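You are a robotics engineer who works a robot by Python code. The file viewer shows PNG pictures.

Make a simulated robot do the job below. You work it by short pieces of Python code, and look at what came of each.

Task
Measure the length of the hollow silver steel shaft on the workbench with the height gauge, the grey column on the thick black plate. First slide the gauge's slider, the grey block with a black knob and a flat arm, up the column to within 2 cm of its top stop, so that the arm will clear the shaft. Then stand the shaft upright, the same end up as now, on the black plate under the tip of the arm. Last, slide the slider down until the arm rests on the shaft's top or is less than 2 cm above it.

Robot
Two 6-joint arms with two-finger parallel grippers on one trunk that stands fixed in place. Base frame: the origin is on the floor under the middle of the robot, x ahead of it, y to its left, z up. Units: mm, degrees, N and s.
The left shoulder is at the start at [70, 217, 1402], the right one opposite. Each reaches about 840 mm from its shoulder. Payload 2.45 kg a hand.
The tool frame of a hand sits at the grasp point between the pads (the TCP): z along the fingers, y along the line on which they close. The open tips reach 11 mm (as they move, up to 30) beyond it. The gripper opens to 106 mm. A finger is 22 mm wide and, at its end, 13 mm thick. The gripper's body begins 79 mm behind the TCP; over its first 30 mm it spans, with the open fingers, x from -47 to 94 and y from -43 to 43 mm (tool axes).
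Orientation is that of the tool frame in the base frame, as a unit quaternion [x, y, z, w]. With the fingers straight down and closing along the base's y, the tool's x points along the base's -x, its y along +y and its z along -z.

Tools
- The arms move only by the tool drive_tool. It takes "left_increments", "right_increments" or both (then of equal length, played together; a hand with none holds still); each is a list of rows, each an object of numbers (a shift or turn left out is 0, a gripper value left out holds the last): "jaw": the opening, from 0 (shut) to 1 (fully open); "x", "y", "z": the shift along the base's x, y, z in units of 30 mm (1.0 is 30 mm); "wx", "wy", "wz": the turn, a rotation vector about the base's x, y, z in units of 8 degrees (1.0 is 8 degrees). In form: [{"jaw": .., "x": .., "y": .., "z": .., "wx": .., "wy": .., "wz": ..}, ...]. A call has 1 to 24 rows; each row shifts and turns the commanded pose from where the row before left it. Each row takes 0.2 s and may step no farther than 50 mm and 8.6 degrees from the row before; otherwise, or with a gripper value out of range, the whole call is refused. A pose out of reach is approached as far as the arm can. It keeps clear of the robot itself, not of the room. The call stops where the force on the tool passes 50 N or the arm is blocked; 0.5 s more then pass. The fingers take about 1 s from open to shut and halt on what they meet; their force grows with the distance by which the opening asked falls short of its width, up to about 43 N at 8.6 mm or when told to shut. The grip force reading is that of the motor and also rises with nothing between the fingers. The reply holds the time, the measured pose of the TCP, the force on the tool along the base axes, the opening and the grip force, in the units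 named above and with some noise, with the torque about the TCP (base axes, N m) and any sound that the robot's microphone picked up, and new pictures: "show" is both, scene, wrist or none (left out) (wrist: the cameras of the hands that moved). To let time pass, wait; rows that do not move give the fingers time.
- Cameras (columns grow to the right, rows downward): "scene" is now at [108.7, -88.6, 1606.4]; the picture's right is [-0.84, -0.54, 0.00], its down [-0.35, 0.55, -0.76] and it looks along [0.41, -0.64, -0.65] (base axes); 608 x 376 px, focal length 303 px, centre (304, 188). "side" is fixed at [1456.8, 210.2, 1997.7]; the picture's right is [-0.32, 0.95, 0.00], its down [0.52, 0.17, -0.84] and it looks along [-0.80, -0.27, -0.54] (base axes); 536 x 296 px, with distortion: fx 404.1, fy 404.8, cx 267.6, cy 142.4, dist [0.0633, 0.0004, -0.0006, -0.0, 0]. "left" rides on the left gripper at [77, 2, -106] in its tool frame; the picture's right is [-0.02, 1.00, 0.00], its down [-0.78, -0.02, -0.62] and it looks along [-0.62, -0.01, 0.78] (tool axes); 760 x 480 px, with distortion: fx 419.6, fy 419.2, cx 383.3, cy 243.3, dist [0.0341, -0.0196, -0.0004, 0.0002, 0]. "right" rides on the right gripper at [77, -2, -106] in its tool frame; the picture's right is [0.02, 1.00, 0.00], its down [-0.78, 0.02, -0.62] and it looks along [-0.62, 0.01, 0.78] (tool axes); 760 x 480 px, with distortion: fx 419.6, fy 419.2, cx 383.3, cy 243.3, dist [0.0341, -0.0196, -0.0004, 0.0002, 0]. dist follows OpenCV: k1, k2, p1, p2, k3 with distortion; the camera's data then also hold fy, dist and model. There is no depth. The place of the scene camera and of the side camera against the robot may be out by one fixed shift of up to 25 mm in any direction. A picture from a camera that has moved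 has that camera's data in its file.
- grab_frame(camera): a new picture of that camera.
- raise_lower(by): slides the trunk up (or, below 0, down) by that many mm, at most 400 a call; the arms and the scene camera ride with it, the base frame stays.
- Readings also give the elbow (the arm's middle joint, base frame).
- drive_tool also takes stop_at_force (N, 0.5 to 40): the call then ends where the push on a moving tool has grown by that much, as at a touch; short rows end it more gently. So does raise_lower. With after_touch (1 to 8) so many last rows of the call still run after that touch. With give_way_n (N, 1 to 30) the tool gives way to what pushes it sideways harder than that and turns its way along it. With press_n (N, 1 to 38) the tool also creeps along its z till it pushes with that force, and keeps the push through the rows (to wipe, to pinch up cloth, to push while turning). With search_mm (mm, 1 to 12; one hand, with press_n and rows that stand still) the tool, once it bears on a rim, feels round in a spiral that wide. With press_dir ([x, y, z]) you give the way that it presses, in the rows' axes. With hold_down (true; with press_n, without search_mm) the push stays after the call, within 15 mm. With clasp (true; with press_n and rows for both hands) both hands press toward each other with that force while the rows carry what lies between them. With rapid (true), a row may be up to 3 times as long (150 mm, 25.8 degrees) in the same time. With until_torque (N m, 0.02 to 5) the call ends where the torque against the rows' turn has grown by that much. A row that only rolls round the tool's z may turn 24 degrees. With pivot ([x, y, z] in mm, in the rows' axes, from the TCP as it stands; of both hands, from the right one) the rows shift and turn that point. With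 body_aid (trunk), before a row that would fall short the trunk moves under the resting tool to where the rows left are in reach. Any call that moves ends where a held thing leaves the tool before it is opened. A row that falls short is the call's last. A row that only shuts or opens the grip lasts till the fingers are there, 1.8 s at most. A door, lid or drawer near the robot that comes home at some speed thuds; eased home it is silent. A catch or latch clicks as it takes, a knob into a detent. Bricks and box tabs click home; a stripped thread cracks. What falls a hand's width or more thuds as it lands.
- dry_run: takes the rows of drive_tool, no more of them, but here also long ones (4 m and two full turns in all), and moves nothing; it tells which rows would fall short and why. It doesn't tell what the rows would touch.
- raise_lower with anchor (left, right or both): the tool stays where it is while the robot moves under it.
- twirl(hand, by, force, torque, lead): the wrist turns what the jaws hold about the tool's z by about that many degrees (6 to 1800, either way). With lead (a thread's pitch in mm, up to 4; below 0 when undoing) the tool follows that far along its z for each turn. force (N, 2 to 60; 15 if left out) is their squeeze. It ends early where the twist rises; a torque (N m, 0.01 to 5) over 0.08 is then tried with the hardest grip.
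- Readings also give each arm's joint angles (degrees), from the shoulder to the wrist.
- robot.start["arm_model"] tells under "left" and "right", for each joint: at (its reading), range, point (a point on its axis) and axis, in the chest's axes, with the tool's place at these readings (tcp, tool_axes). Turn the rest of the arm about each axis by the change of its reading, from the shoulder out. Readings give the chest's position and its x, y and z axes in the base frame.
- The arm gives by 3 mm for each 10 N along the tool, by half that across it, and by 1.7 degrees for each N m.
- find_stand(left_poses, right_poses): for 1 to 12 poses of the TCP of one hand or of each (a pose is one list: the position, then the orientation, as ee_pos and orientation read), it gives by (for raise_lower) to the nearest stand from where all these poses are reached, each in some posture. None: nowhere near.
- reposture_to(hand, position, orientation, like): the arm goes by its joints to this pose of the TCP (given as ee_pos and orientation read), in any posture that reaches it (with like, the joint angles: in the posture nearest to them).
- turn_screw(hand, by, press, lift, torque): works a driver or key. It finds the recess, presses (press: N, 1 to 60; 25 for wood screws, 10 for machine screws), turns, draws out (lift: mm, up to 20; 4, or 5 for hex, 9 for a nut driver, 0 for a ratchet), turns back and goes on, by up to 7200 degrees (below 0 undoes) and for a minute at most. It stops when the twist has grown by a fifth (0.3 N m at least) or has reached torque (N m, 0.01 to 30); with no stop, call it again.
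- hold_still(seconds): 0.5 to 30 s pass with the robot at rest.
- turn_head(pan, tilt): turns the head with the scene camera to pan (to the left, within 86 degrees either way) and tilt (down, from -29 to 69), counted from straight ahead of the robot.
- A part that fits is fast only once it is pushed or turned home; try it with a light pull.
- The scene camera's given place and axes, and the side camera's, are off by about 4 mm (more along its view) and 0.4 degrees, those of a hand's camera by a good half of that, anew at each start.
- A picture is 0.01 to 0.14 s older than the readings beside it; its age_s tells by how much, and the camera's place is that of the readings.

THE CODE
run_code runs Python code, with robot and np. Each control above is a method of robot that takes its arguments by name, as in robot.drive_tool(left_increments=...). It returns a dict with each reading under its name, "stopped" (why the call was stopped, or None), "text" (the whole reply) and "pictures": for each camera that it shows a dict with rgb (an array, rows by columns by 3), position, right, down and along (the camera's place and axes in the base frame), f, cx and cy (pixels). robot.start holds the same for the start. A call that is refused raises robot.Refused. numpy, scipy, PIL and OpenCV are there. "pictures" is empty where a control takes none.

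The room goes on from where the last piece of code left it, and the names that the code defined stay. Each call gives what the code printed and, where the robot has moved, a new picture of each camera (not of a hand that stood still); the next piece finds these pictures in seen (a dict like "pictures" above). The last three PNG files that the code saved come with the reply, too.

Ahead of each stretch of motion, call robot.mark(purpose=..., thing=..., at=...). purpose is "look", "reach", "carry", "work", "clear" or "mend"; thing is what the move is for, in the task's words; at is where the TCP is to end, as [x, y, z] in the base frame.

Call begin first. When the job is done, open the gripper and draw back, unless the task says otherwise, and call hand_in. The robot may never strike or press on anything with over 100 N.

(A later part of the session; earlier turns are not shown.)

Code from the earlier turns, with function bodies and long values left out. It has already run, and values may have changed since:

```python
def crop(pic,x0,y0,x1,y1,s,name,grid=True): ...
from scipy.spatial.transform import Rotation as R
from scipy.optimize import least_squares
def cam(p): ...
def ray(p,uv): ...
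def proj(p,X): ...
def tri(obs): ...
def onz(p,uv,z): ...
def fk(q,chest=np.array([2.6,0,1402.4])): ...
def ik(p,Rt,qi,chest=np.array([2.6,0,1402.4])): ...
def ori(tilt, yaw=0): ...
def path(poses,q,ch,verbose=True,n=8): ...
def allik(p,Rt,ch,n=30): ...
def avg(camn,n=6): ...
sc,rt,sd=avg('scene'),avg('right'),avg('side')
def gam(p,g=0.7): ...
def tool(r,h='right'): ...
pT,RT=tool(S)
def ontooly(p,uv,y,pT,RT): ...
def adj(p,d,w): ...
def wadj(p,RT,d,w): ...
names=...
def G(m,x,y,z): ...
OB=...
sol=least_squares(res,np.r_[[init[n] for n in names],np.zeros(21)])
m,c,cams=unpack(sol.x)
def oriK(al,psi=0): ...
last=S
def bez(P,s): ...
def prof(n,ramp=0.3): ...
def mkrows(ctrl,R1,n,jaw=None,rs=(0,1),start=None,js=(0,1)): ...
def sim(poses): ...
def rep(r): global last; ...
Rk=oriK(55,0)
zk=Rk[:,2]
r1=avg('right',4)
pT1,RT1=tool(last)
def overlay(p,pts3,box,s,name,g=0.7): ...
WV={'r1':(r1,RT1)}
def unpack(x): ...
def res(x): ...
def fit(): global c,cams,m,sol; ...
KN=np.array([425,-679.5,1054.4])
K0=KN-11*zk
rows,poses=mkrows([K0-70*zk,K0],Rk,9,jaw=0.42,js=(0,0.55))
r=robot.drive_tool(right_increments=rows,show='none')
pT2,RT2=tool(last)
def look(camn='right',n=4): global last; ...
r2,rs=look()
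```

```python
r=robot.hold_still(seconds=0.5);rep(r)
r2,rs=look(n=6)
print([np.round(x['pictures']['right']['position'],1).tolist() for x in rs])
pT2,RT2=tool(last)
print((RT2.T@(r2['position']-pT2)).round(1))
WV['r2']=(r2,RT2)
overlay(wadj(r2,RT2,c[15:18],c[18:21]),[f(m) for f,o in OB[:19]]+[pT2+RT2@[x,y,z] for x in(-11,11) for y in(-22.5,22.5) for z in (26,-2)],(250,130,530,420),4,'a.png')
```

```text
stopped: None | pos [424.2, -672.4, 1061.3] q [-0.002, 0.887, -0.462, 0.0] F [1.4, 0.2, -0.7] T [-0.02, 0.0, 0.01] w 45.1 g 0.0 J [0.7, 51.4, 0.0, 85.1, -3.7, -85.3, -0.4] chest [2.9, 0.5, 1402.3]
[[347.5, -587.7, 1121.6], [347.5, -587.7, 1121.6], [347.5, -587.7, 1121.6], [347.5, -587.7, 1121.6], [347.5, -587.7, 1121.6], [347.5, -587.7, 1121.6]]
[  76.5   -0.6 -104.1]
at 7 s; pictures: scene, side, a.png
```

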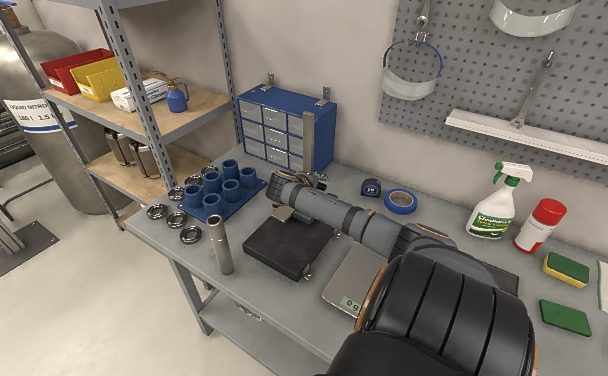

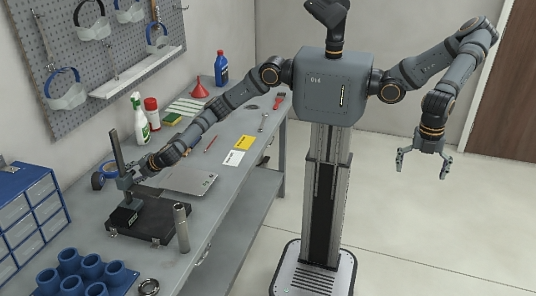

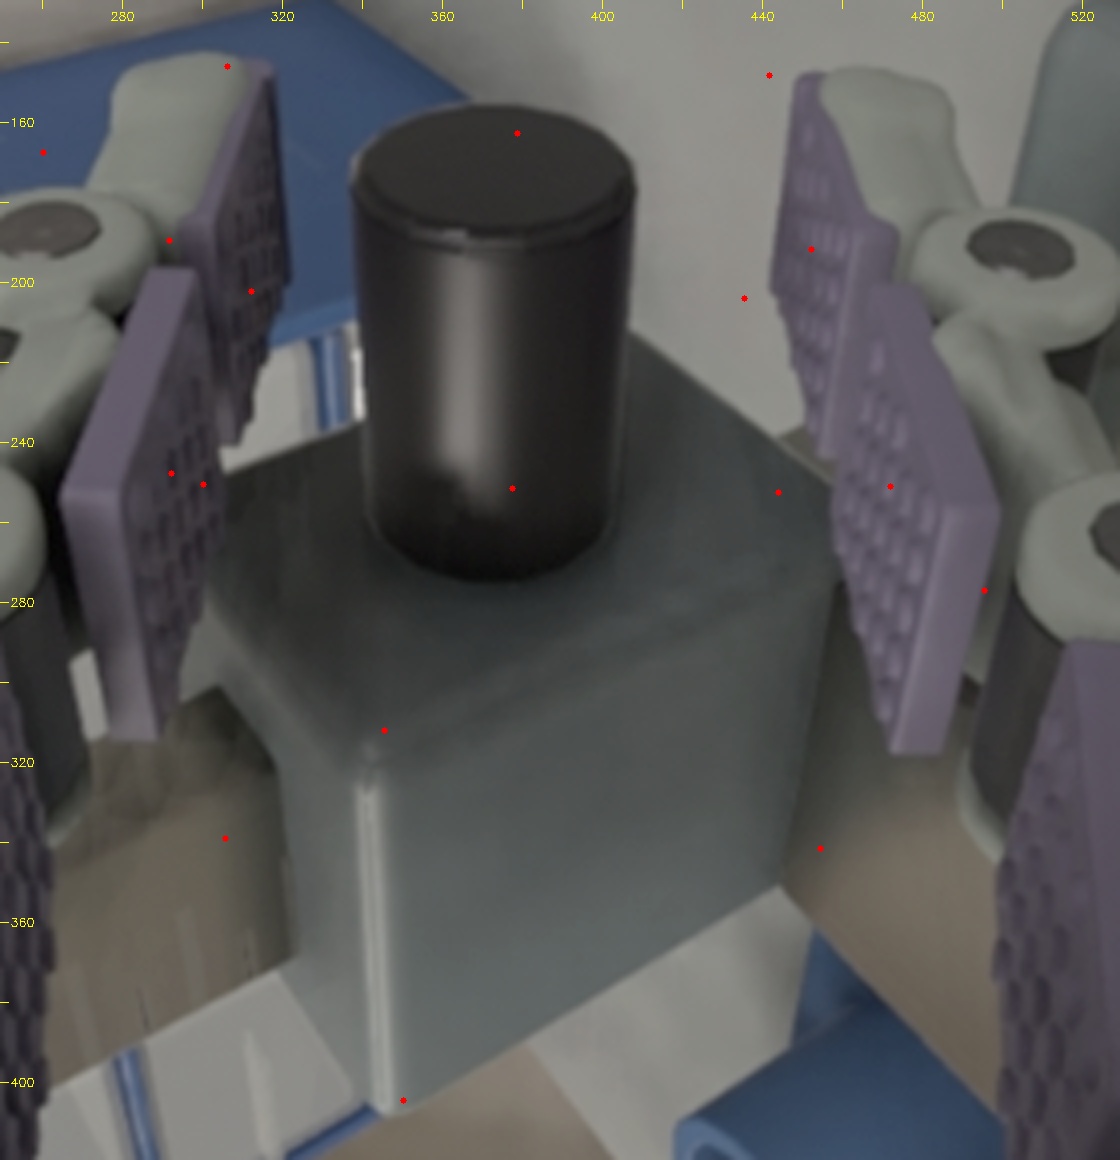

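```python
Mn=np.array([[0.02,1,0],[-0.782,0.016,-0.623],[-0.623,0.012,0.782]])
Mn=np.array([RT2.T@r2[k] for k in('right','down','along')])
u,_,vt=np.linalg.svd(Mn);Mn=u@vt
def toolcam(p):
    M=np.array([p['right'],p['down'],p['along']]);u,_,vt=np.linalg.svd(M.T@Mn);Rt=u@vt
    return np.array(p['position'])-Rt@[77,-2,-106],Rt
pT,RT=toolcam(rt);pT2,RT2=toolcam(r2);print(pT,toolcam(r1)[0],pT2)
WV={'r1':(r1,toolcam(r1)[1]),'r2':(r2,RT2)}
OB[14][1]['r2']=(373.0,173.3);OB[15][1]['r2']=(372.6,255.0);OB[8][1]['r2']=(342,323.3);OB[9][1]['r2']=(345.8,408.3)
OB=OB[:27]+[(lambda m:pT2+RT2@[11,-22,m['tip2']],dict(r2=(318,146))),(lambda m:pT2+RT2@[-11,-22,m['tip2']],dict(r2=(322.3,199))),
(lambda m:pT2+RT2@[11,22,m['tip2']],dict(r2=(448.5,149))),(lambda m:pT2+RT2@[-11,22,m['tip2']],dict(r2=(442,201.5)))]
if 'tip2' not in names:
    sol.x=np.r_[sol.x[:len(names)],26,sol.x[len(names):]];names.append('tip2')
fit()
kn=G(m,-(m['kl']+m['bw'])/2,0,m['zk']);print('knob mid in tool',(RT2.T@(kn-pT2)).round(1))
```

```text
[ 277.5266991  -337.75214482 1414.48363391] [ 427.04347778 -566.61091787 1129.68612439] [ 424.68813517 -673.13794996 1059.05922535]
cx 468.2 +- 0.8; cy -679.7 +- 0.9; yaw -0.3 +- 0.2; zp 914.7 +- 1.7; px0 -97.2 +- 0.6; px1 98.8 +- 1.1; py0 -49.0 +- 1.3; py1 208.0 +- 0.7; bw 24.4 +- 0.3; bd 18.2 +- 0.3; zb0 1029.8 +- 0.8; zb1 1080.8 +- 0.5; zk 1057.7 +- 0.6; kl 57.5 +- 0.5; aw 21.2 +- 0.5; al 154.7 +- 0.7; za 1034.9 +- 1.3; zc 1274.5 +- 1.7; sx 564.0 +- 1.5; sy -399.5 +- 0.9; sz 1086.5 +- 1.6; zt 880.4 +- 1.9; tipz 11.5 +- 0.8; padl 27.1 +- 0.7; tip2 28.6 +- 0.9; 
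[-7.08  3.23 13.27  1.38  1.58  2.28  0.03 -0.23 -0.2  -1.82 -1.38 -1.45
 -0.03 -0.04 -0.37 -3.58  2.    2.52  0.3   0.06  0.4 ] 0.8902936615023771
8 {'sc': [0.2, 0.2], 'rt': [-0.2, -0.3], 'sd': [0.3, 0.0], 'r1': [-2.0, 1.0], 'r2': [-0.2, -3.4]}
9 {'sc': [0.4, 0.1], 'rt': [0.2, -0.7], 'sd': [0.5, 0.2], 'r1': [-1.6, 0.9], 'r2': [1.5, 2.1]}
10 {'sc': [0.8, 0.2], 'rt': [-0.6, -1.1], 'r1': [-0.9, -0.2]}
12 {'sc': [-0.3, 0.2], 'rt': [-0.4, -0.3], 'r1': [-1.2, -0.5]}
14 {'sc': [-0.2, -0.2], 'rt': [0.0, 0.2], 'sd': [-0.2, 0.3], 'r1': [-1.4, 2.9], 'r2': [1.5, -2.4]}
15 {'sc': [-0.6, -0.4], 'rt': [0.8, 1.6], 'r1': [-1.2, 2.7], 'r2': [1.2, 2.1]}
27 {'r2': [-0.0, -0.6]}
28 {'r2': [0.7, 1.6]}
29 {'r2': [-0.4, -1.6]}
30 {'r2': [-0.5, 0.8]}
knob mid in tool [-2.6 -2.5  6. ]
at 7 s; pictures: none, as the robot has not moved
```

```python
d=RT2@np.array([0,-2.6,-4.5])/30
robot.mark(purpose="reach",thing="gauge's slider (black knob)",at=(tool(last)[0]+d*30).round(0).tolist())
rows=[dict(x=d[0]*.6,y=d[1]*.6,z=d[2]*.6,jaw=0.36),dict(x=d[0]*.4,y=d[1]*.4,z=d[2]*.4,jaw=0.28),dict(jaw=0.0),dict()]
rows=[{k:float(v) for k,v in x.items()} for x in rows]
rows[-1]={'jaw':0.0}
r=robot.drive_tool(right_increments=rows);rep(r)
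```

```text
stopped: None | pos [424.7, -669.2, 1065.4] q [-0.002, 0.886, -0.464, 0.001] F [1.3, -2.8, 3.0] T [0.05, 0.1, -0.17] w 21.3 g 42.0 J [0.5, 51.7, 0.0, 86.2, -3.7, -86.2, -0.1] chest [2.8, -0.8, 1402.8]
["right joints allow a turn about the tool's z of: [170.0, -170.0]"]
at 8 s; pictures: scene, right, side
```

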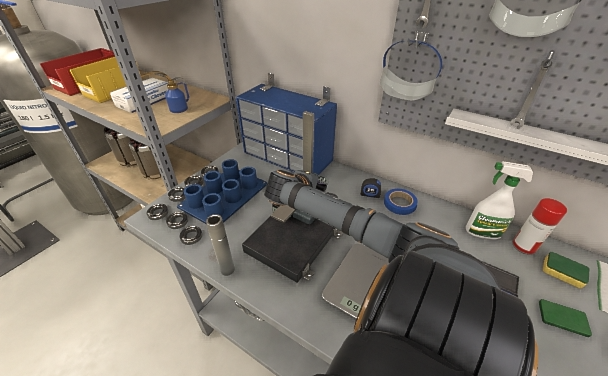

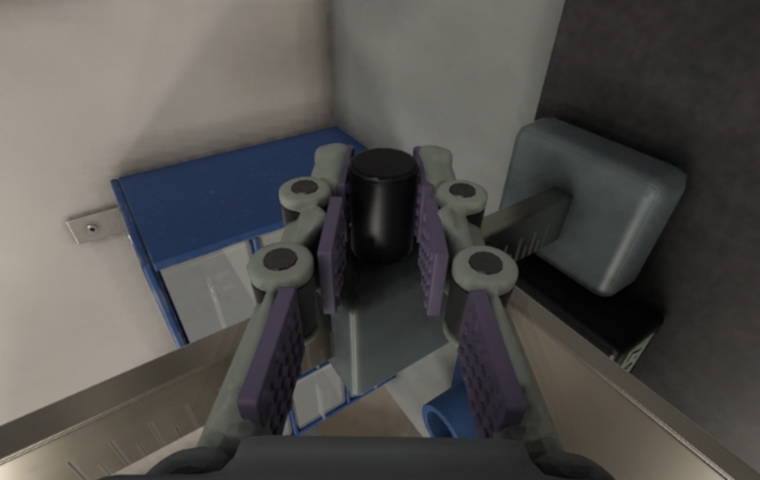

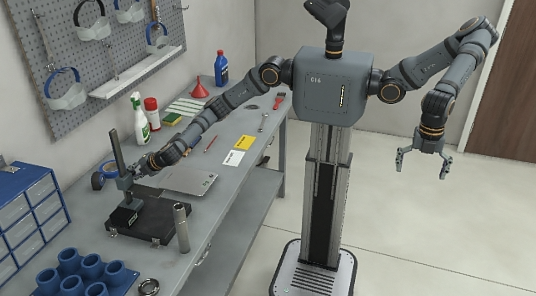

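```python
pg=tool(last)[0].copy()
robot.mark(purpose="work",thing="gauge's slider",at=(pg+[0,0,185]).round(0).tolist())
rows,poses=mkrows([pg+[0,0,110]],None,10)
r=robot.drive_tool(right_increments=rows);rep(r)
```

```text
stopped: None | pos [427.0, -670.1, 1174.0] q [-0.005, 0.887, -0.462, 0.0] F [-0.5, 2.9, -8.3] T [0.14, 0.12, 0.12] w 21.3 g 42.6 J [-1.4, 71.1, 0.0, 96.7, 16.0, -95.3, 2.6] chest [3.2, -2.8, 1402.6]
["right joints allow a turn about the tool's z of: [170.0, -170.0]"]
at 11 s; pictures: scene, right, side
```

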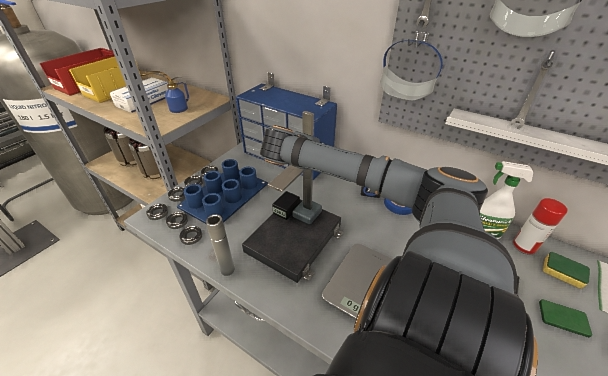

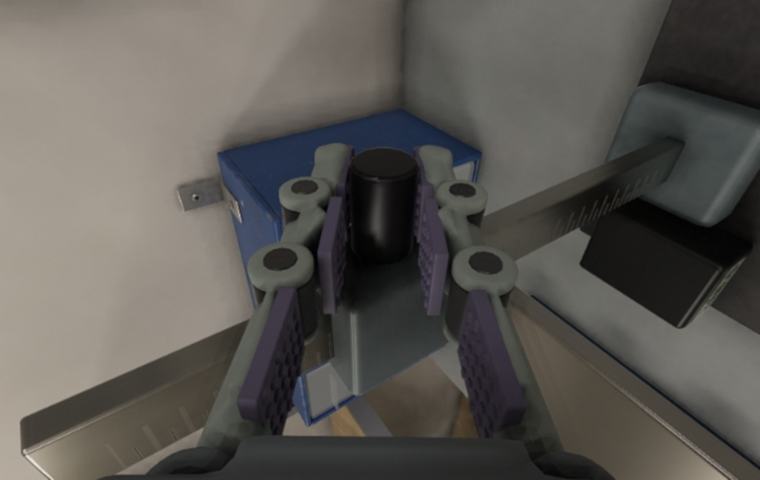

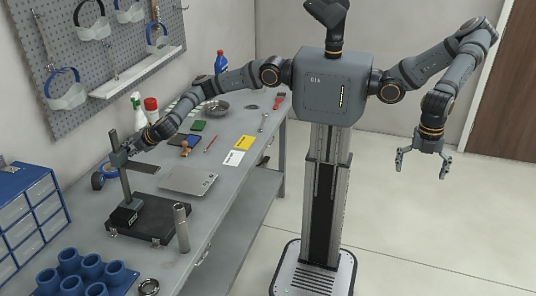

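```python
rows=[dict(z=4.4/30) for i in range(20)]
r=robot.drive_tool(right_increments=rows,stop_at_force=9);rep(r)
print('rise',tool(last)[0]-pg)
```

```text
stopped: stopped in row 20 (right hand): the force on the tool changed by as much as was asked; the commanded pose now lies on the row's line, as far along as the tool got | pos [423.8, -670.5, 1248.6] q [-0.005, 0.885, -0.465, -0.004] F [-2.1, -0.9, -10.0] T [0.05, 0.24, -0.06] w 21.3 g 42.7 J [-2.0, 86.5, 0.0, 99.5, 31.3, -97.0, 6.0] chest [1.3, -2.7, 1402.8]
["right joints allow a turn about the tool's z of: [170.0, -180.0]", "stopped in row 20 (right hand): the force on the tool changed by as much as was asked; the commanded pose now lies on the row's line, as far along as the tool got"]
rise [ -0.9  -1.3 183.2]
at 15 s; pictures: scene, right, side
```

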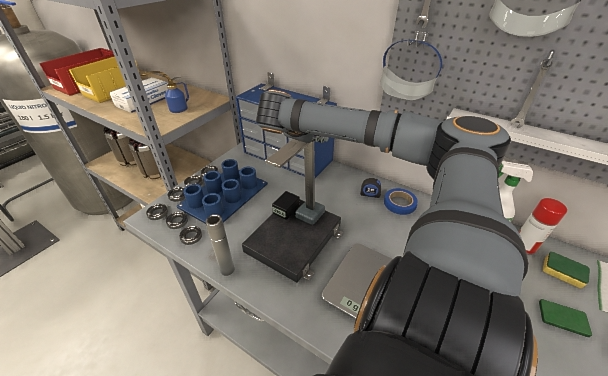

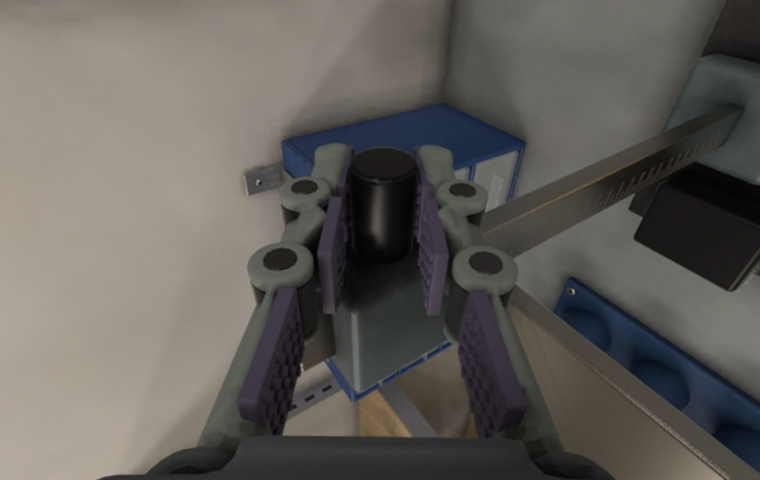

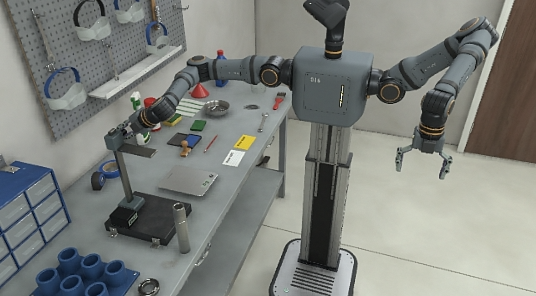

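```python
def handpts(w):
    P=[];tip=np.interp(w,[0,45,106],[30,28,11])
    for s in(-1,1):
        for x in(-11,11):
            for z in np.linspace(tip,tip-25,3):
                for y in(0,13): P.append([x,s*(w/2+y),z])
        for x in(-16,16):
            for z,y in((tip-30,22),(tip-58,30),(tip-58,4)): P.append([x,s*(w/2+y),z])
    for x in np.linspace(-47,47,5):
        for y in np.linspace(-43,43,5):
            for z in(-79,-110,-150,-190,-260): P.append([x,y,z])
    for x in(55,100):
        for y in(-22,22):
            for z in(-80,-135):P.append([x,y,z])
    return np.array(P)
def boxd(P,lo,hi): return np.linalg.norm(np.maximum(0,np.maximum(np.array(lo)-P,P-np.array(hi))),axis=1).min()
def cyld(P,c2,r,z0,z1):
    a=np.maximum(0,np.linalg.norm(P[:,:2]-c2,axis=1)-r);b=np.maximum(0,np.maximum(z0-P[:,2],P[:,2]-z1));return np.hypot(a,b).min()
def check(rows,poses,rise,sh,shz):
    q=np.array(last['right_joint angles']);ch=np.array(last['chest position']);w=last['right_width']
    for row,(p,Rt) in zip(rows,poses):
        w=row.get('jaw',w/106)*106;P=handpts(w)@Rt.T+p
        q,e=ik(p,Rt,q,ch)
        st=30*np.linalg.norm([row.get(k,0) for k in'xyz']);an=8*np.linalg.norm([row.get('w'+k,0) for k in'xyz'])
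        print(p.round(0),'st',round(st),round(an,1),'w',round(w),q.round(0),round(e,1),'arm',round(boxd(P,[447,-662,1029+rise],[490,-525,1035+rise])),'blk',round(boxd(P,[443.5,-698,1029+rise],[493,-661,1081+rise])),'col',round(boxd(P,[452,-687,900],[484,-672,1275])),'shaft',round(cyld(P,np.array(sh),18,shz,shz+206)))
Ra=ori(30,-35);za=Ra[:,2]
A=np.array([564,-399.5,1008.])-11*za
preA=A-95*za
p0=tool(last)[0]
rows,poses=mkrows([p0-90*zk,[440,-400,1330],[455,-320,1130],preA],Ra,20,jaw=0.75,rs=(0.15,0.95),js=(0.1,0.8))
for i,row in enumerate(rows): row['jaw']=max(row['jaw'],0.42)
check(rows,poses,183,[564,-399.5],880)
```

```text
[ 424. -665. 1252.] st 6 0.0 w 45 [   4.   79.    0.  100.   24. -101.   -0.] 0.0 arm 8 blk 8 col 17 shaft 250
[ 424. -655. 1258.] st 11 0.0 w 45 [   6.   77.    0.  101.   22. -104.   -1.] 0.0 arm 9 blk 8 col 17 shaft 249
[ 424. -641. 1265.] st 16 0.0 w 45 [   8.   75.    0.  103.   20. -107.   -3.] 0.0 arm 12 blk 8 col 16 shaft 246
[ 425. -620. 1272.] st 22 0.0 w 45 [  12.   70.    0.  106.   15. -112.   -6.] 0.0 arm 14 blk 13 col 20 shaft 241
[ 427. -594. 1278.] st 27 2.3 w 45 [  12.   70.    0.  110.   16. -115.   -3.] 3.1 arm 17 blk 36 col 41 shaft 236
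[ 429. -564. 1281.] st 31 6.0 w 45 [  11.   73.    0.  116.   24. -115.    7.] 5.6 arm 20 blk 61 col 68 shaft 224
[ 432. -533. 1280.] st 31 6.0 w 45 [  10.   74.    0.  121.   28. -115.   16.] 7.2 arm 21 blk 88 col 97 shaft 213
[ 434. -503. 1275.] st 31 6.0 w 45 [  10.   73.    0.  125.   29. -115.   23.] 8.7 arm 29 blk 115 col 125 shaft 197
[ 438. -474. 1266.] st 31 6.0 w 49 [   9.   69.    0.  129.   27. -115.   28.] 10.2 arm 49 blk 142 col 152 shaft 175
[ 441. -446. 1253.] st 31 6.0 w 55 [   8.   62.    0.  132.   21. -115.   31.] 11.1 arm 53 blk 167 col 178 shaft 154
[ 445. -421. 1236.] st 31 6.0 w 60 [   7.   47.    0.  134.    6. -115.   26.] 9.1 arm 62 blk 191 col 202 shaft 135
[ 449. -399. 1215.] st 31 6.0 w 65 [   6.   30.    0.  135.  -12. -113.   17.] 0.0 arm 76 blk 212 col 223 shaft 117
[ 454. -379. 1192.] st 31 6.0 w 71 [   1.   22.    0.  136.  -19. -105.   19.] 0.0 arm 94 blk 230 col 241 shaft 104
[ 459. -363. 1166.] st 31 6.0 w 76 [ -4.  14.   0. 136. -24. -94.  22.] 0.0 arm 114 blk 246 col 255 shaft 94
[ 465. -351. 1138.] st 31 6.0 w 80 [-10.   9.   0. 134. -28. -83.  27.] 0.0 arm 134 blk 263 col 265 shaft 84
[ 471. -345. 1113.] st 27 5.2 w 80 [-13.   7.   0. 131. -29. -73.  33.] 0.0 arm 151 blk 277 col 272 shaft 77
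[ 477. -342. 1093.] st 22 4.2 w 80 [-16.   7.   0. 128. -31. -66.  39.] 0.0 arm 166 blk 287 col 274 shaft 73
[ 482. -343. 1077.] st 16 2.1 w 80 [-17.   7.   0. 125. -32. -61.  43.] 0.0 arm 175 blk 292 col 273 shaft 69
[ 486. -345. 1066.] st 11 0.0 w 80 [-16.   7.   0. 123. -32. -60.  44.] 0.0 arm 179 blk 295 col 271 shaft 65
[ 489. -347. 1061.] st 6 0.0 w 80 [-16.   7.   0. 122. -32. -59.  45.] 0.0 arm 181 blk 296 col 270 shaft 63
at 15 s; pictures: none, as the robot has not moved
```

```python
rows,poses=mkrows([p0+[0,110,15],[420,-440,1260],[440,-335,1120],preA],Ra,18,jaw=0.75,rs=(0.1,0.9),js=(0.1,0.8))
for i,row in enumerate(rows): row['jaw']=max(row['jaw'],0.42)
check(rows,poses,183,[564,-399.5],880)
print(robot.dry_run(right_increments=rows)['text'])
```

```text
[ 424. -664. 1249.] st 7 0.0 w 45 [   4.   78.    0.  100.   23. -101.   -0.] 0.0 arm 8 blk 8 col 17 shaft 247
[ 424. -652. 1251.] st 12 0.0 w 45 [   5.   76.    0.  102.   22. -104.   -1.] 0.0 arm 8 blk 8 col 17 shaft 242
[ 424. -634. 1253.] st 18 0.0 w 45 [   7.   73.    0.  104.   18. -108.   -2.] 0.0 arm 8 blk 9 col 17 shaft 234
[ 424. -610. 1254.] st 24 3.9 w 45 [   5.   76.    0.  109.   24. -109.    5.] 0.0 arm 6 blk 12 col 26 shaft 227
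[ 424. -580. 1253.] st 30 6.4 w 45 [  -3.   90.    0.  114.   39. -102.   24.] 0.2 arm 5 blk 38 col 52 shaft 214
[ 424. -549. 1249.] st 31 6.7 w 45 [  -3.   90.    0.  119.   41. -102.   33.] 2.9 arm 3 blk 68 col 81 shaft 199
[ 425. -519. 1242.] st 31 6.7 w 45 [  -3.   90.    0.  124.   41. -101.   41.] 4.0 arm 1 blk 98 col 110 shaft 183
[ 427. -490. 1232.] st 31 6.7 w 49 [ -5.  90.   0. 129.  40. -99.  51.] 3.5 arm 19 blk 126 col 138 shaft 161
[ 429. -462. 1218.] st 31 6.7 w 55 [ -8.  90.   0. 133.  38. -97.  60.] 1.2 arm 24 blk 152 col 164 shaft 137
[ 433. -436. 1202.] st 31 6.7 w 61 [  -7.   70.    0.  136.   21. -102.   53.] 0.0 arm 43 blk 176 col 188 shaft 117
[ 437. -412. 1182.] st 31 6.7 w 67 [  -8.   54.    0.  137.    6. -102.   47.] 0.0 arm 66 blk 199 col 210 shaft 100
[ 443. -390. 1161.] st 31 6.7 w 73 [-11.  38.   0. 138.  -8. -95.  42.] 0.0 arm 93 blk 222 col 229 shaft 88
[ 451. -372. 1137.] st 31 6.7 w 79 [-14.  25.   0. 136. -18. -85.  41.] 0.0 arm 119 blk 244 col 245 shaft 81
[ 460. -358. 1112.] st 30 6.4 w 80 [-18.  16.   0. 133. -25. -73.  42.] 0.0 arm 143 blk 266 col 259 shaft 75
[ 469. -350. 1092.] st 24 3.9 w 80 [-19.  11.   0. 129. -29. -65.  45.] 0.0 arm 162 blk 281 col 267 shaft 71
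[ 478. -346. 1076.] st 18 0.0 w 80 [-18.   8.   0. 126. -31. -62.  44.] 0.0 arm 173 blk 289 col 270 shaft 68
[ 485. -346. 1066.] st 12 0.0 w 80 [-17.   8.   0. 123. -32. -60.  45.] 0.0 arm 178 blk 294 col 270 shaft 65
[ 489. -347. 1061.] st 7 0.0 w 80 [-16.   7.   0. 122. -32. -59.  45.] 0.0 arm 181 blk 296 col 270 shaft 63
right hand would fall short: row 5, 6, 7, 8 (row 5: the arm can't take that pose from this posture; short by 9.0 mm and 2.0 degrees; another posture of the arm reaches the last pose; with body_aid the robot looks for a place from which the rows are in reach)
at 15 s; pictures: scene, side
```

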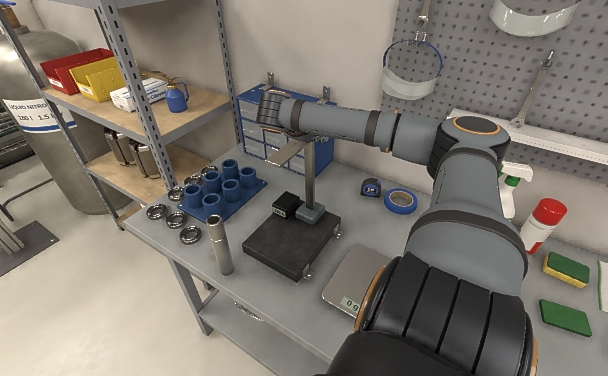

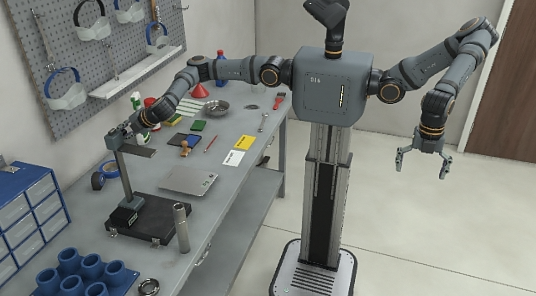

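```python
def jrows(ctrlq,n,target=None):
    ch=np.array(last['chest position']);p0,R0=tool(last)
    qs,_=ik(p0,R0,np.array(last['right_joint angles']),ch)
    Q=[qs]+list(ctrlq);u=np.linspace(0,1,200)
    F=[fk(bez(Q,s),ch)[:2] for s in u]
    dl=[np.hypot(np.linalg.norm(F[i+1][0]-F[i][0]),4*np.degrees(R.from_matrix(F[i+1][1]@F[i][1].T).magnitude())) for i in range(199)]
    L=np.r_[0,np.cumsum(dl)];rows=[];poses=[];pp,Rp=F[0]
    for s in prof(n):
        p,Rt,_=fk(bez(Q,np.interp(s*L[-1],L,u)),ch)
        d=(p-pp)/30;w=np.degrees(R.from_matrix(Rt@Rp.T).as_rotvec())/8
        rows.append({k:float(v) for k,v in zip(('x','y','z','wx','wy','wz'),np.r_[d,w])});poses.append((p,Rt));pp,Rp=p,Rt
    return rows,poses
ch=np.array(last['chest position'])
qa,e1=ik(p0+[0,70,30],Rk,np.array([12,70,0,106,15,-112,-6.]),ch)
qb,e2=ik([450,-470,1290],oriK(52,10),np.array([15,50,0,122,0,-113,0.]),ch)
qc,e3=ik(preA,Ra,np.array([-16,7,0,122,-32,-59,45.]),ch)
print(qa.round(0),e1,qb.round(0),e2,qc.round(0),e3)
qb=np.array([20,30,0,132,-15,-118,0.])
rows,poses=jrows([qa,qb,qc],18)
for i,row in enumerate(rows): row['jaw']=float(np.interp(i,[0,7,14],[0.42,0.42,0.75]))
check(rows,poses,183,[564,-399.5],880)
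print(robot.dry_run(right_increments=rows)['text'])
```

```text
[  12.   70.    0.  110.   16. -115.   -5.] 2.9112972935562538 [  10.   71.    0.  129.   26. -115.    7.] 36.33425062636375 [-16.   7.   0. 122. -32. -59.  45.] 3.30963578481183e-12
[ 425. -663. 1250.] st 8 0.2 w 45 [   4.   78.    0.  100.   23. -102.   -1.] 0.0 arm 7 blk 8 col 16 shaft 247
[ 427. -648. 1251.] st 15 0.7 w 45 [   6.   76.    0.  102.   21. -104.   -1.] 0.0 arm 4 blk 5 col 13 shaft 240
[ 433. -628. 1250.] st 21 1.7 w 45 [   7.   72.    0.  105.   18. -106.   -1.] 0.0 arm 0 blk 0 col 7 shaft 228
[ 441. -603. 1246.] st 27 3.0 w 45 [   9.   68.    0.  108.   15. -108.   -1.] 0.0 arm 0 blk 15 col 26 shaft 212
[ 452. -574. 1239.] st 32 4.4 w 45 [  10.   62.    0.  111.   10. -109.   -0.] 0.0 arm 0 blk 43 col 54 shaft 188
[ 463. -545. 1232.] st 32 5.2 w 45 [  11.   56.    0.  115.    6. -109.    1.] 0.0 arm 0 blk 71 col 82 shaft 165
[ 474. -518. 1224.] st 30 5.7 w 45 [  11.   50.    0.  117.    1. -108.    3.] 0.0 arm 2 blk 98 col 109 shaft 145
[ 484. -492. 1215.] st 29 6.2 w 45 [  10.   45.    0.  119.   -3. -106.    6.] 0.0 arm 0 blk 123 col 134 shaft 124
[ 492. -468. 1205.] st 28 6.5 w 50 [   9.   39.    0.  121.   -8. -103.    9.] 0.0 arm 12 blk 147 col 158 shaft 99
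[ 499. -445. 1193.] st 27 6.8 w 55 [  7.  34.   0. 123. -12. -99.  13.] 0.0 arm 37 blk 169 col 179 shaft 74
[ 505. -425. 1178.] st 26 7.0 w 60 [  4.  28.   0. 124. -16. -94.  17.] 0.0 arm 58 blk 189 col 199 shaft 55
[ 508. -406. 1160.] st 26 6.9 w 65 [  1.  23.   0. 124. -20. -88.  22.] 0.0 arm 81 blk 209 col 217 shaft 39
[ 508. -390. 1138.] st 27 6.6 w 70 [ -3.  18.   0. 124. -24. -81.  28.] 0.0 arm 102 blk 229 col 231 shaft 32
[ 505. -375. 1114.] st 28 5.8 w 75 [ -7.  14.   0. 124. -27. -74.  34.] 0.0 arm 125 blk 249 col 244 shaft 35
[ 500. -364. 1094.] st 24 4.2 w 80 [-11.  11.   0. 123. -29. -68.  38.] 0.0 arm 144 blk 266 col 253 shaft 43
[ 495. -355. 1078.] st 19 3.0 w 80 [-13.   9.   0. 122. -31. -64.  42.] 0.0 arm 162 blk 280 col 261 shaft 52
[ 491. -350. 1067.] st 13 1.9 w 80 [-15.   8.   0. 122. -32. -61.  44.] 0.0 arm 174 blk 290 col 267 shaft 59
[ 489. -347. 1061.] st 7 1.0 w 80 [-16.   7.   0. 122. -32. -59.  45.] 0.0 arm 181 blk 296 col 270 shaft 63
every row is in reach
at 15 s; pictures: scene, side
```

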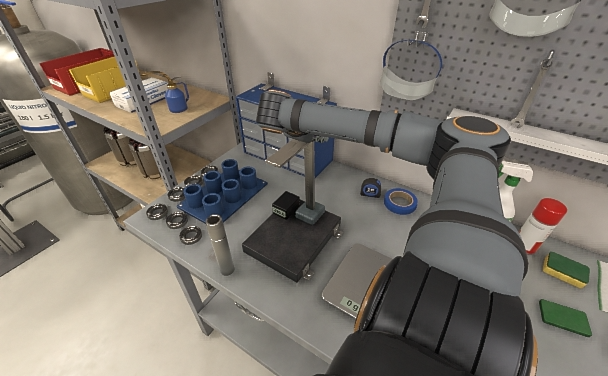

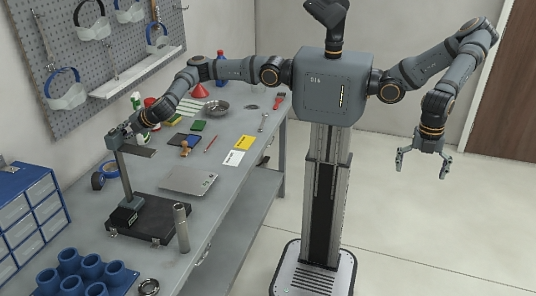

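```python
from scipy.optimize import minimize
def boxsd(P,lo,hi):
    d=np.maximum(np.array(lo)-P,P-np.array(hi));return (np.linalg.norm(np.maximum(d,0),axis=1)+np.minimum(d.max(1),0)).min()
def knobd(P,rise):
    a=np.hypot(P[:,1]+679.7,P[:,2]-1057.7-rise)-11;b=np.abs(P[:,0]-427)-17
    return (np.hypot(np.maximum(a,0),np.maximum(b,0))+np.minimum(np.maximum(a,b),0)).min()
def optpath(qs,qe,rise,sh,shz,wfun,need,x0,N=24):
    us=np.linspace(0,1,N+1)
    def f(x):
        Q=[qs]+[np.insert(v,2,0) for v in x.reshape(-1,6)]+[qe];r=[];Fp=[];qq=[]
        for s in us:
            q=bez(Q,s);p,Rt,J=fk(q,ch);P=handpts_c(wfun(p))@Rt.T+p;nd=need(p)
            r+=[3*max(0,nd[0]-boxsd(P,[447,-662,1029+rise],[490,-525,1035+rise])),3*max(0,nd[1]-boxsd(P,[443.5,-698,1029+rise],[493,-661,1081+rise])),
                3*max(0,nd[2]-knobd(P,rise)),3*max(0,nd[3]-cyld(P,np.array(sh),18,shz,shz+206)),
                5*max(0,q[1]-max(80,qs[1],qe[1])),10*max(0,-111-q[5]),10*max(0,q[3]-138)]
            Fp.append(np.r_[p,150*Rt[:,2],100*Rt[:,0]]);qq.append(q)
        Fp=np.array(Fp);qq=np.array(qq)
        return np.r_[r,0.15*np.diff(Fp,axis=0).ravel(),0.4*np.diff(Fp,2,axis=0).ravel(),0.3*np.diff(qq,axis=0).ravel()]
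    s=least_squares(f,np.array([np.delete(v,2) for v in x0]).ravel(),max_nfev=40,diff_step=1e-3)
    print('cost',s.cost)
    return [np.insert(v,2,0) for v in s.x.reshape(-1,6)]+[qe]
_h={}
def handpts_c(w):
    k=int(round(w))
    if k not in _h:_h[k]=handpts(k)
    return _h[k]
qs,_=ik(p0,Rk,np.array(last['right_joint angles']),ch)
def need(p):
    d=np.linalg.norm(p-p0);return (min(7+0.13*d,28),min(7+0.05*d,20),min(8,7+d),45)
Q=optpath(qs,qc,183,[564,-399.5],880,lambda p:np.interp(p[1],[-480,-380],[45,80]),need,[[12,70,0,110,16,-115,-5],[10,70,0,130,25,-115,25],[3,25,0,136,-15,-105,20]])
rows,poses=jrows(Q,19)
for row,(p,_) in zip(rows,poses): row['jaw']=float(np.interp(p[1],[-480,-380],[0.42,0.75]))
check(rows,poses,183,[564,-399.5],880)
print(robot.dry_run(right_increments=rows)['text'])
```

```text
cost 888.7972632088139
[ 423. -672. 1246.] st 3 2.7 w 45 [   2.   79.    0.   99.   22. -100.   -2.] 0.0 arm 10 blk 8 col 16 shaft 246
[ 422. -673. 1245.] st 2 5.1 w 45 [   0.   79.    0.  100.   19. -100.   -4.] 0.0 arm 16 blk 8 col 13 shaft 237
[ 419. -664. 1249.] st 10 7.1 w 45 [  -2.   80.    0.  103.   17. -101.   -8.] 0.0 arm 19 blk 8 col 13 shaft 228
[ 417. -638. 1257.] st 28 6.9 w 45 [  -4.   81.    0.  108.   16. -105.  -11.] 0.0 arm 21 blk 8 col 12 shaft 221
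[ 416. -594. 1258.] st 44 5.3 w 45 [  -4.   80.    0.  116.   16. -109.  -13.] 0.0 arm 29 blk 33 col 44 shaft 210
[ 417. -547. 1250.] st 48 6.1 w 45 [  -3.   76.    0.  123.   16. -112.  -13.] 0.0 arm 25 blk 75 col 88 shaft 198
[ 423. -505. 1240.] st 44 7.8 w 45 [  -2.   71.    0.  129.   15. -112.  -12.] 0.0 arm 21 blk 114 col 126 shaft 186
[ 432. -467. 1231.] st 40 9.1 w 49 [  -0.   65.    0.  133.   13. -111.  -10.] 0.0 arm 29 blk 151 col 162 shaft 157
[ 443. -433. 1225.] st 36 9.9 w 61 [   0.   58.    0.  136.   11. -108.   -7.] 0.0 arm 53 blk 182 col 193 shaft 132
[ 456. -403. 1222.] st 33 10.7 w 72 [   1.   51.    0.  138.    8. -105.   -3.] 0.0 arm 76 blk 209 col 220 shaft 121
[ 469. -377. 1220.] st 29 11.3 w 80 [   1.   43.    0.  139.    4. -101.    2.] 0.0 arm 96 blk 230 col 241 shaft 121
[ 483. -357. 1216.] st 25 12.0 w 80 [ -0.  36.   0. 139.  -1. -95.   7.] 0.0 arm 112 blk 248 col 259 shaft 121
[ 496. -344. 1207.] st 20 12.4 w 80 [ -2.  28.   0. 137.  -7. -88.  14.] 0.0 arm 124 blk 260 col 271 shaft 119
[ 506. -340. 1185.] st 24 12.0 w 80 [ -4.  20.   0. 135. -14. -80.  22.] 0.0 arm 132 blk 266 col 277 shaft 101
[ 508. -341. 1152.] st 34 8.8 w 80 [ -8.  14.   0. 131. -20. -73.  30.] 0.0 arm 137 blk 270 col 275 shaft 71
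[ 504. -343. 1118.] st 34 5.0 w 80 [-11.  11.   0. 127. -25. -67.  36.] 0.0 arm 149 blk 276 col 273 shaft 56
[ 498. -345. 1090.] st 28 2.6 w 80 [-13.   9.   0. 124. -29. -63.  41.] 0.0 arm 162 blk 284 col 271 shaft 53
[ 492. -346. 1071.] st 20 1.3 w 80 [-15.   8.   0. 123. -31. -60.  44.] 0.0 arm 174 blk 291 col 270 shaft 59
[ 489. -347. 1061.] st 11 0.6 w 80 [-16.   7.   0. 122. -32. -59.  45.] 0.0 arm 181 blk 296 col 270 shaft 63
right hand would fall short: row 13, 14, 15, 16, 17, 18, 19 (row 13: joint 2 at its end (1 is at the shoulder); short by 5.0 mm and 2.0 degrees; another posture of the arm reaches the last pose; with body_aid the robot looks for a place from which the rows are in reach)
at 15 s; pictures: scene, side
```

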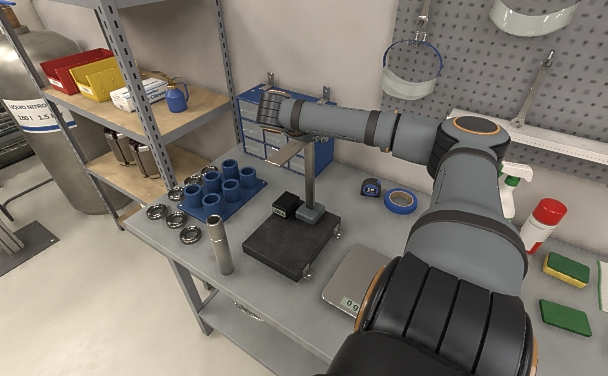

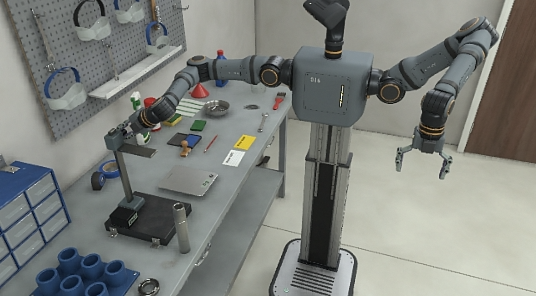

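```python
def soften(poses,q2max=74,q6min=-112):
    ch=np.array(last['chest position']);pp,Rp=tool(last);q=np.array(last['right_joint angles']);rows=[];out=[];Rs=[]
    for p,Rt in poses:
        def f(x):
            qq=np.insert(x,2,0);a,b,_=fk(qq,ch)
            return np.r_[5*(a-p),200*R.from_matrix(Rt@b.T).as_rotvec(),30*max(0,q6min-qq[5]),(10 if np.linalg.norm(p-poses[0][0])>40 else 0)*max(0,qq[1]-q2max)]
        x0=np.delete(q,2);x0[1]=min(x0[1],78)
        q=np.insert(least_squares(f,x0).x,2,0);a,b,_=fk(q,ch)
        d=(p-pp)/30;w=np.degrees(R.from_matrix(b@Rp.T).as_rotvec())/8
        rows.append({k:float(v) for k,v in zip(('x','y','z','wx','wy','wz'),np.r_[d,w])});out.append((p,b));pp,Rp=p,b
    return rows,out
R0=tool(last)[1]
rows,poses=mkrows([p0-90*zk,[440,-400,1330],[455,-320,1130],preA],Ra,20,rs=(0.22,0.95))
rows,poses=soften(poses,q2max=70)
for row,(p,_) in zip(rows,poses): row['jaw']=float(np.interp(p[1],[-480,-380],[0.42,0.75]))
check(rows,poses,183,[564,-399.5],880)
print(robot.dry_run(right_increments=rows)['text'])
```

```text
[ 424. -665. 1252.] st 6 0.0 w 45 [   4.   79.    0.  100.   24. -101.   -0.] 0.0 arm 8 blk 8 col 17 shaft 250
[ 424. -655. 1258.] st 11 0.0 w 45 [   6.   77.    0.  101.   22. -104.   -1.] 0.0 arm 9 blk 8 col 17 shaft 249
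[ 424. -641. 1265.] st 16 0.0 w 45 [   8.   75.    0.  103.   20. -107.   -3.] 0.0 arm 12 blk 8 col 16 shaft 246
[ 425. -620. 1272.] st 22 0.6 w 45 [  11.   70.    0.  106.   15. -112.   -6.] 0.0 arm 14 blk 14 col 20 shaft 241
[ 427. -594. 1278.] st 27 5.2 w 45 [   7.   73.    0.  113.   15. -112.   -1.] 0.0 arm 18 blk 38 col 43 shaft 232
[ 429. -564. 1281.] st 31 5.3 w 45 [   4.   75.    0.  120.   16. -112.    5.] 0.0 arm 20 blk 67 col 73 shaft 222
[ 432. -533. 1280.] st 31 7.6 w 45 [   3.   77.    0.  125.   20. -111.   15.] 0.0 arm 21 blk 91 col 101 shaft 210
[ 434. -503. 1275.] st 31 8.3 w 45 [   5.   76.    0.  128.   24. -111.   23.] 0.0 arm 25 blk 116 col 127 shaft 197
[ 438. -474. 1266.] st 31 8.8 w 47 [   7.   71.    0.  130.   27. -112.   27.] 0.0 arm 46 blk 142 col 154 shaft 175
[ 441. -446. 1253.] st 31 7.2 w 56 [   8.   65.    0.  133.   25. -113.   31.] 0.0 arm 50 blk 167 col 178 shaft 154
[ 445. -421. 1236.] st 31 6.3 w 65 [   6.   54.    0.  136.   14. -112.   30.] 0.0 arm 60 blk 190 col 201 shaft 135
[ 449. -399. 1215.] st 31 5.9 w 73 [   7.   25.    0.  135.  -18. -112.   11.] 0.0 arm 76 blk 211 col 222 shaft 116
[ 454. -379. 1192.] st 31 6.3 w 80 [   3.   19.    0.  135.  -21. -106.   15.] 0.0 arm 92 blk 228 col 239 shaft 105
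[ 459. -363. 1166.] st 31 6.6 w 80 [ -3.  13.   0. 135. -25. -95.  19.] 0.0 arm 112 blk 245 col 254 shaft 94
[ 465. -351. 1138.] st 31 6.6 w 80 [ -9.   8.   0. 134. -28. -84.  25.] 0.0 arm 134 blk 263 col 265 shaft 84
[ 471. -345. 1113.] st 27 5.8 w 80 [-13.   7.   0. 131. -30. -74.  32.] 0.0 arm 151 blk 277 col 272 shaft 77
[ 477. -342. 1093.] st 22 4.6 w 80 [-16.   6.   0. 128. -31. -66.  39.] 0.0 arm 166 blk 287 col 274 shaft 72
[ 482. -343. 1077.] st 16 2.3 w 80 [-17.   7.   0. 125. -32. -61.  43.] 0.0 arm 175 blk 292 col 273 shaft 69
[ 486. -345. 1066.] st 11 0.0 w 80 [-16.   7.   0. 123. -32. -60.  44.] 0.0 arm 179 blk 295 col 271 shaft 65
[ 489. -347. 1061.] st 6 0.0 w 80 [-16.   7.   0. 122. -32. -59.  45.] 0.0 arm 181 blk 296 col 270 shaft 63
right hand would fall short: row 12, 13, 14, 15, 16, 17, 18, 19, 20 (row 12: joint 2 at its end (1 is at the shoulder); short by 6.0 mm and 1.0 degrees; another posture of the arm reaches the last pose; with body_aid the robot looks for a place from which the rows are in reach)
at 15 s; pictures: scene, side
```

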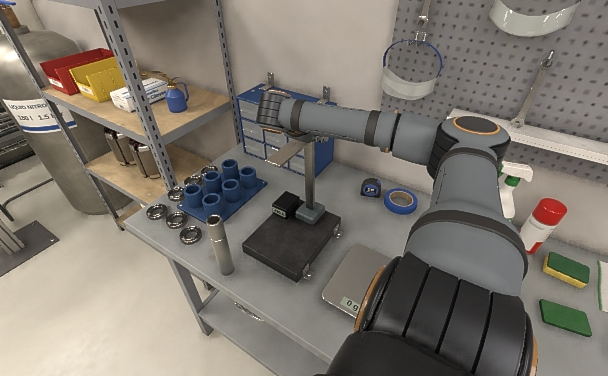

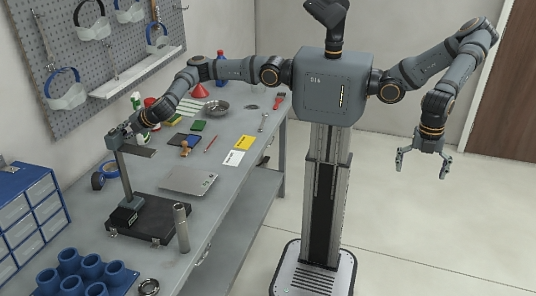

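```python
a,b,_=fk(np.array(last['right_joint angles']),ch);print('fk',a.round(1),'read',p0,np.degrees(R.from_matrix(R0@b.T).as_rotvec()).round(1),last['chest axes'],last['right_elbow'])
rows,poses=mkrows([p0+[-3,62,42],p0+[5,70,62],[520,-540,1335],[520,-400,1290],[470,-325,1130],preA],Ra,21,rs=(0.2,0.95))
for row,(p,_) in zip(rows,poses): row['jaw']=float(np.interp(p[1],[-480,-380],[0.42,0.75]))
check(rows,poses,183,[564,-399.5],880)
print(robot.dry_run(right_increments=rows)['text'])
```

```text
fk [ 420.8 -670.9 1252. ] read [ 423.8 -670.5 1248.6] [ 0.   0.3 -0. ] [[1.0, -0.0002, -0.0022], [0.0002, 1.0, 0.0019], [0.0022, -0.0019, 1.0]] [101.4, -514.0, 1382.2]
[ 424. -665. 1252.] st 6 0.0 w 45 [   4.   79.    0.  100.   24. -101.   -0.] 0.0 arm 8 blk 9 col 17 shaft 250
[ 423. -657. 1258.] st 11 0.0 w 45 [   5.   78.    0.  101.   23. -103.   -1.] 0.0 arm 9 blk 9 col 17 shaft 250
[ 424. -644. 1268.] st 16 0.0 w 45 [   8.   76.    0.  103.   21. -107.   -3.] 0.0 arm 13 blk 10 col 17 shaft 250
[ 428. -627. 1279.] st 21 0.0 w 45 [  13.   70.    0.  105.   14. -112.   -8.] 0.0 arm 19 blk 18 col 17 shaft 250
[ 437. -607. 1291.] st 25 0.0 w 45 [  18.   64.    0.  106.    8. -115.  -13.] 5.9 arm 28 blk 35 col 35 shaft 248
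[ 451. -581. 1299.] st 30 2.1 w 45 [  21.   59.    0.  108.    3. -115.  -15.] 17.5 arm 37 blk 57 col 60 shaft 236
[ 465. -554. 1301.] st 30 6.1 w 45 [  23.   53.    0.  110.   -0. -115.  -13.] 21.8 arm 37 blk 78 col 82 shaft 223
[ 476. -527. 1296.] st 30 6.1 w 45 [  25.   45.    0.  111.   -7. -115.  -12.] 23.1 arm 32 blk 98 col 105 shaft 207
[ 485. -499. 1287.] st 30 6.1 w 45 [  25.   39.    0.  114.  -12. -115.   -9.] 21.0 arm 37 blk 121 col 130 shaft 186
[ 491. -472. 1273.] st 30 6.1 w 47 [  24.   33.    0.  117.  -14. -115.   -5.] 15.5 arm 51 blk 144 col 155 shaft 160
[ 494. -447. 1256.] st 30 6.1 w 56 [  22.   29.    0.  120.  -15. -115.   -0.] 6.7 arm 51 blk 166 col 178 shaft 134
[ 495. -424. 1237.] st 30 6.1 w 64 [  19.   26.    0.  123.  -16. -113.    5.] 0.0 arm 57 blk 187 col 199 shaft 112
[ 494. -403. 1215.] st 30 6.1 w 72 [  14.   22.    0.  126.  -18. -108.   11.] 0.0 arm 71 blk 206 col 217 shaft 94
[ 492. -384. 1191.] st 30 6.1 w 78 [   7.   18.    0.  128.  -21. -101.   16.] 0.0 arm 87 blk 223 col 234 shaft 82
[ 490. -368. 1165.] st 30 6.1 w 80 [  1.  14.   0. 130. -24. -92.  22.] 0.0 arm 108 blk 241 col 249 shaft 75
[ 487. -355. 1138.] st 30 6.1 w 80 [ -6.  10.   0. 130. -26. -82.  28.] 0.0 arm 130 blk 259 col 261 shaft 71
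[ 486. -348. 1113.] st 25 5.1 w 80 [-11.   8.   0. 129. -29. -73.  34.] 0.0 arm 148 blk 275 col 269 shaft 68
[ 485. -344. 1093.] st 21 4.1 w 80 [-14.   7.   0. 127. -30. -66.  40.] 0.0 arm 164 blk 285 col 272 shaft 67
[ 486. -344. 1077.] st 16 1.6 w 80 [-16.   7.   0. 125. -31. -62.  43.] 0.0 arm 173 blk 291 col 273 shaft 66
[ 487. -345. 1067.] st 11 0.0 w 80 [-16.   7.   0. 123. -32. -60.  44.] 0.0 arm 178 blk 294 col 271 shaft 64
[ 489. -347. 1061.] st 6 0.0 w 80 [-16.   7.   0. 122. -32. -59.  45.] 0.0 arm 181 blk 296 col 270 shaft 63
right hand would fall short: row 5, 6, 7, 8 (row 5: joint 5 at its end (1 is at the shoulder); short by 9.0 mm and 0.0 degrees; another posture of the arm reaches the last pose; with body_aid the robot looks for a place from which the rows are in reach)
at 15 s; pictures: scene, side
```

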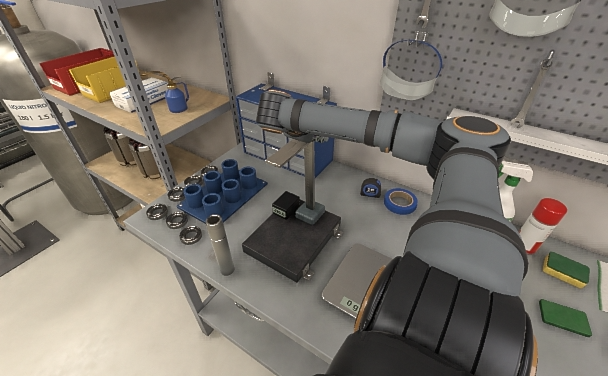

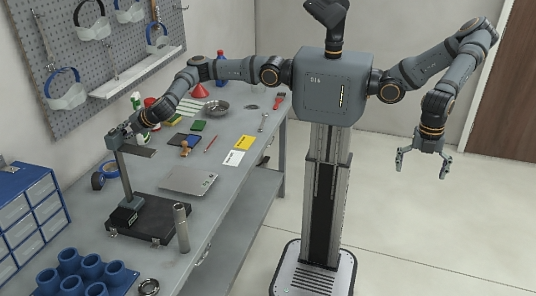

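```python
rows,poses=mkrows([p0+[-3,62,42],p0+[8,70,58],[525,-540,1325],[520,-400,1280],[470,-325,1130],preA],Ra,21,rs=(0.12,0.9))
rows,poses=soften(poses,q2max=90,q6min=-111)
for row,(p,_) in zip(rows,poses): row['jaw']=float(np.interp(p[1],[-480,-380],[0.42,0.75]))
check(rows,poses,183,[564,-399.5],880)
print(robot.dry_run(right_increments=rows)['text'])
```

```text
[ 424. -666. 1252.] st 6 0.0 w 45 [   4.   79.    0.  100.   24. -101.   -0.] 0.0 arm 8 blk 9 col 17 shaft 250
[ 423. -657. 1258.] st 11 0.0 w 45 [   5.   78.    0.  101.   23. -103.   -1.] 0.0 arm 9 blk 9 col 17 shaft 250
[ 424. -644. 1267.] st 16 0.0 w 45 [   8.   75.    0.  103.   21. -107.   -3.] 0.0 arm 13 blk 10 col 16 shaft 250
[ 428. -627. 1278.] st 20 0.6 w 45 [  12.   71.    0.  105.   16. -111.   -7.] 0.0 arm 17 blk 17 col 16 shaft 249
[ 438. -607. 1289.] st 25 5.2 w 45 [  14.   71.    0.  108.   19. -111.   -3.] 0.0 arm 27 blk 33 col 34 shaft 247
[ 452. -582. 1295.] st 30 7.1 w 45 [  17.   69.    0.  111.   20. -111.    0.] 0.0 arm 31 blk 52 col 55 shaft 236
[ 466. -555. 1295.] st 30 6.8 w 45 [  19.   65.    0.  114.   19. -111.    4.] 0.0 arm 31 blk 71 col 76 shaft 223
[ 478. -528. 1290.] st 30 6.4 w 45 [  19.   60.    0.  116.   17. -111.    8.] 0.0 arm 27 blk 92 col 100 shaft 204
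[ 487. -501. 1281.] st 30 5.8 w 45 [  19.   55.    0.  119.   13. -111.   11.] 0.0 arm 34 blk 116 col 126 shaft 179
[ 492. -474. 1268.] st 30 5.3 w 47 [  18.   48.    0.  122.    7. -111.   13.] 0.0 arm 42 blk 141 col 152 shaft 154
[ 495. -449. 1251.] st 30 4.7 w 55 [  17.   39.    0.  123.   -2. -111.   14.] 0.0 arm 43 blk 164 col 176 shaft 130
[ 496. -426. 1233.] st 30 4.9 w 64 [  15.   32.    0.  125.   -8. -110.   16.] 0.0 arm 53 blk 185 col 196 shaft 109
[ 495. -404. 1211.] st 30 5.9 w 71 [  10.   27.    0.  128.  -12. -104.   20.] 0.0 arm 69 blk 204 col 215 shaft 93
[ 493. -385. 1188.] st 30 5.9 w 78 [  4.  23.   0. 130. -16. -97.  25.] 0.0 arm 86 blk 222 col 232 shaft 82
[ 491. -369. 1163.] st 30 5.9 w 80 [ -2.  17.   0. 131. -20. -88.  29.] 0.0 arm 109 blk 241 col 248 shaft 74
[ 488. -356. 1136.] st 30 5.8 w 80 [ -9.  13.   0. 131. -25. -78.  34.] 0.0 arm 131 blk 260 col 261 shaft 72
[ 486. -348. 1113.] st 25 4.9 w 80 [-13.  10.   0. 129. -28. -69.  40.] 0.0 arm 150 blk 275 col 269 shaft 69
[ 485. -344. 1093.] st 20 0.8 w 80 [-15.   8.   0. 127. -30. -64.  42.] 0.0 arm 165 blk 285 col 272 shaft 67
[ 486. -344. 1077.] st 16 0.0 w 80 [-16.   7.   0. 124. -31. -61.  43.] 0.0 arm 173 blk 291 col 273 shaft 66
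[ 487. -345. 1067.] st 11 0.0 w 80 [-16.   7.   0. 123. -32. -60.  44.] 0.0 arm 178 blk 294 col 271 shaft 64
[ 489. -347. 1061.] st 6 0.0 w 80 [-16.   7.   0. 122. -32. -59.  45.] 0.0 arm 181 blk 296 col 270 shaft 63
every row is in reach
at 15 s; pictures: scene, side
```

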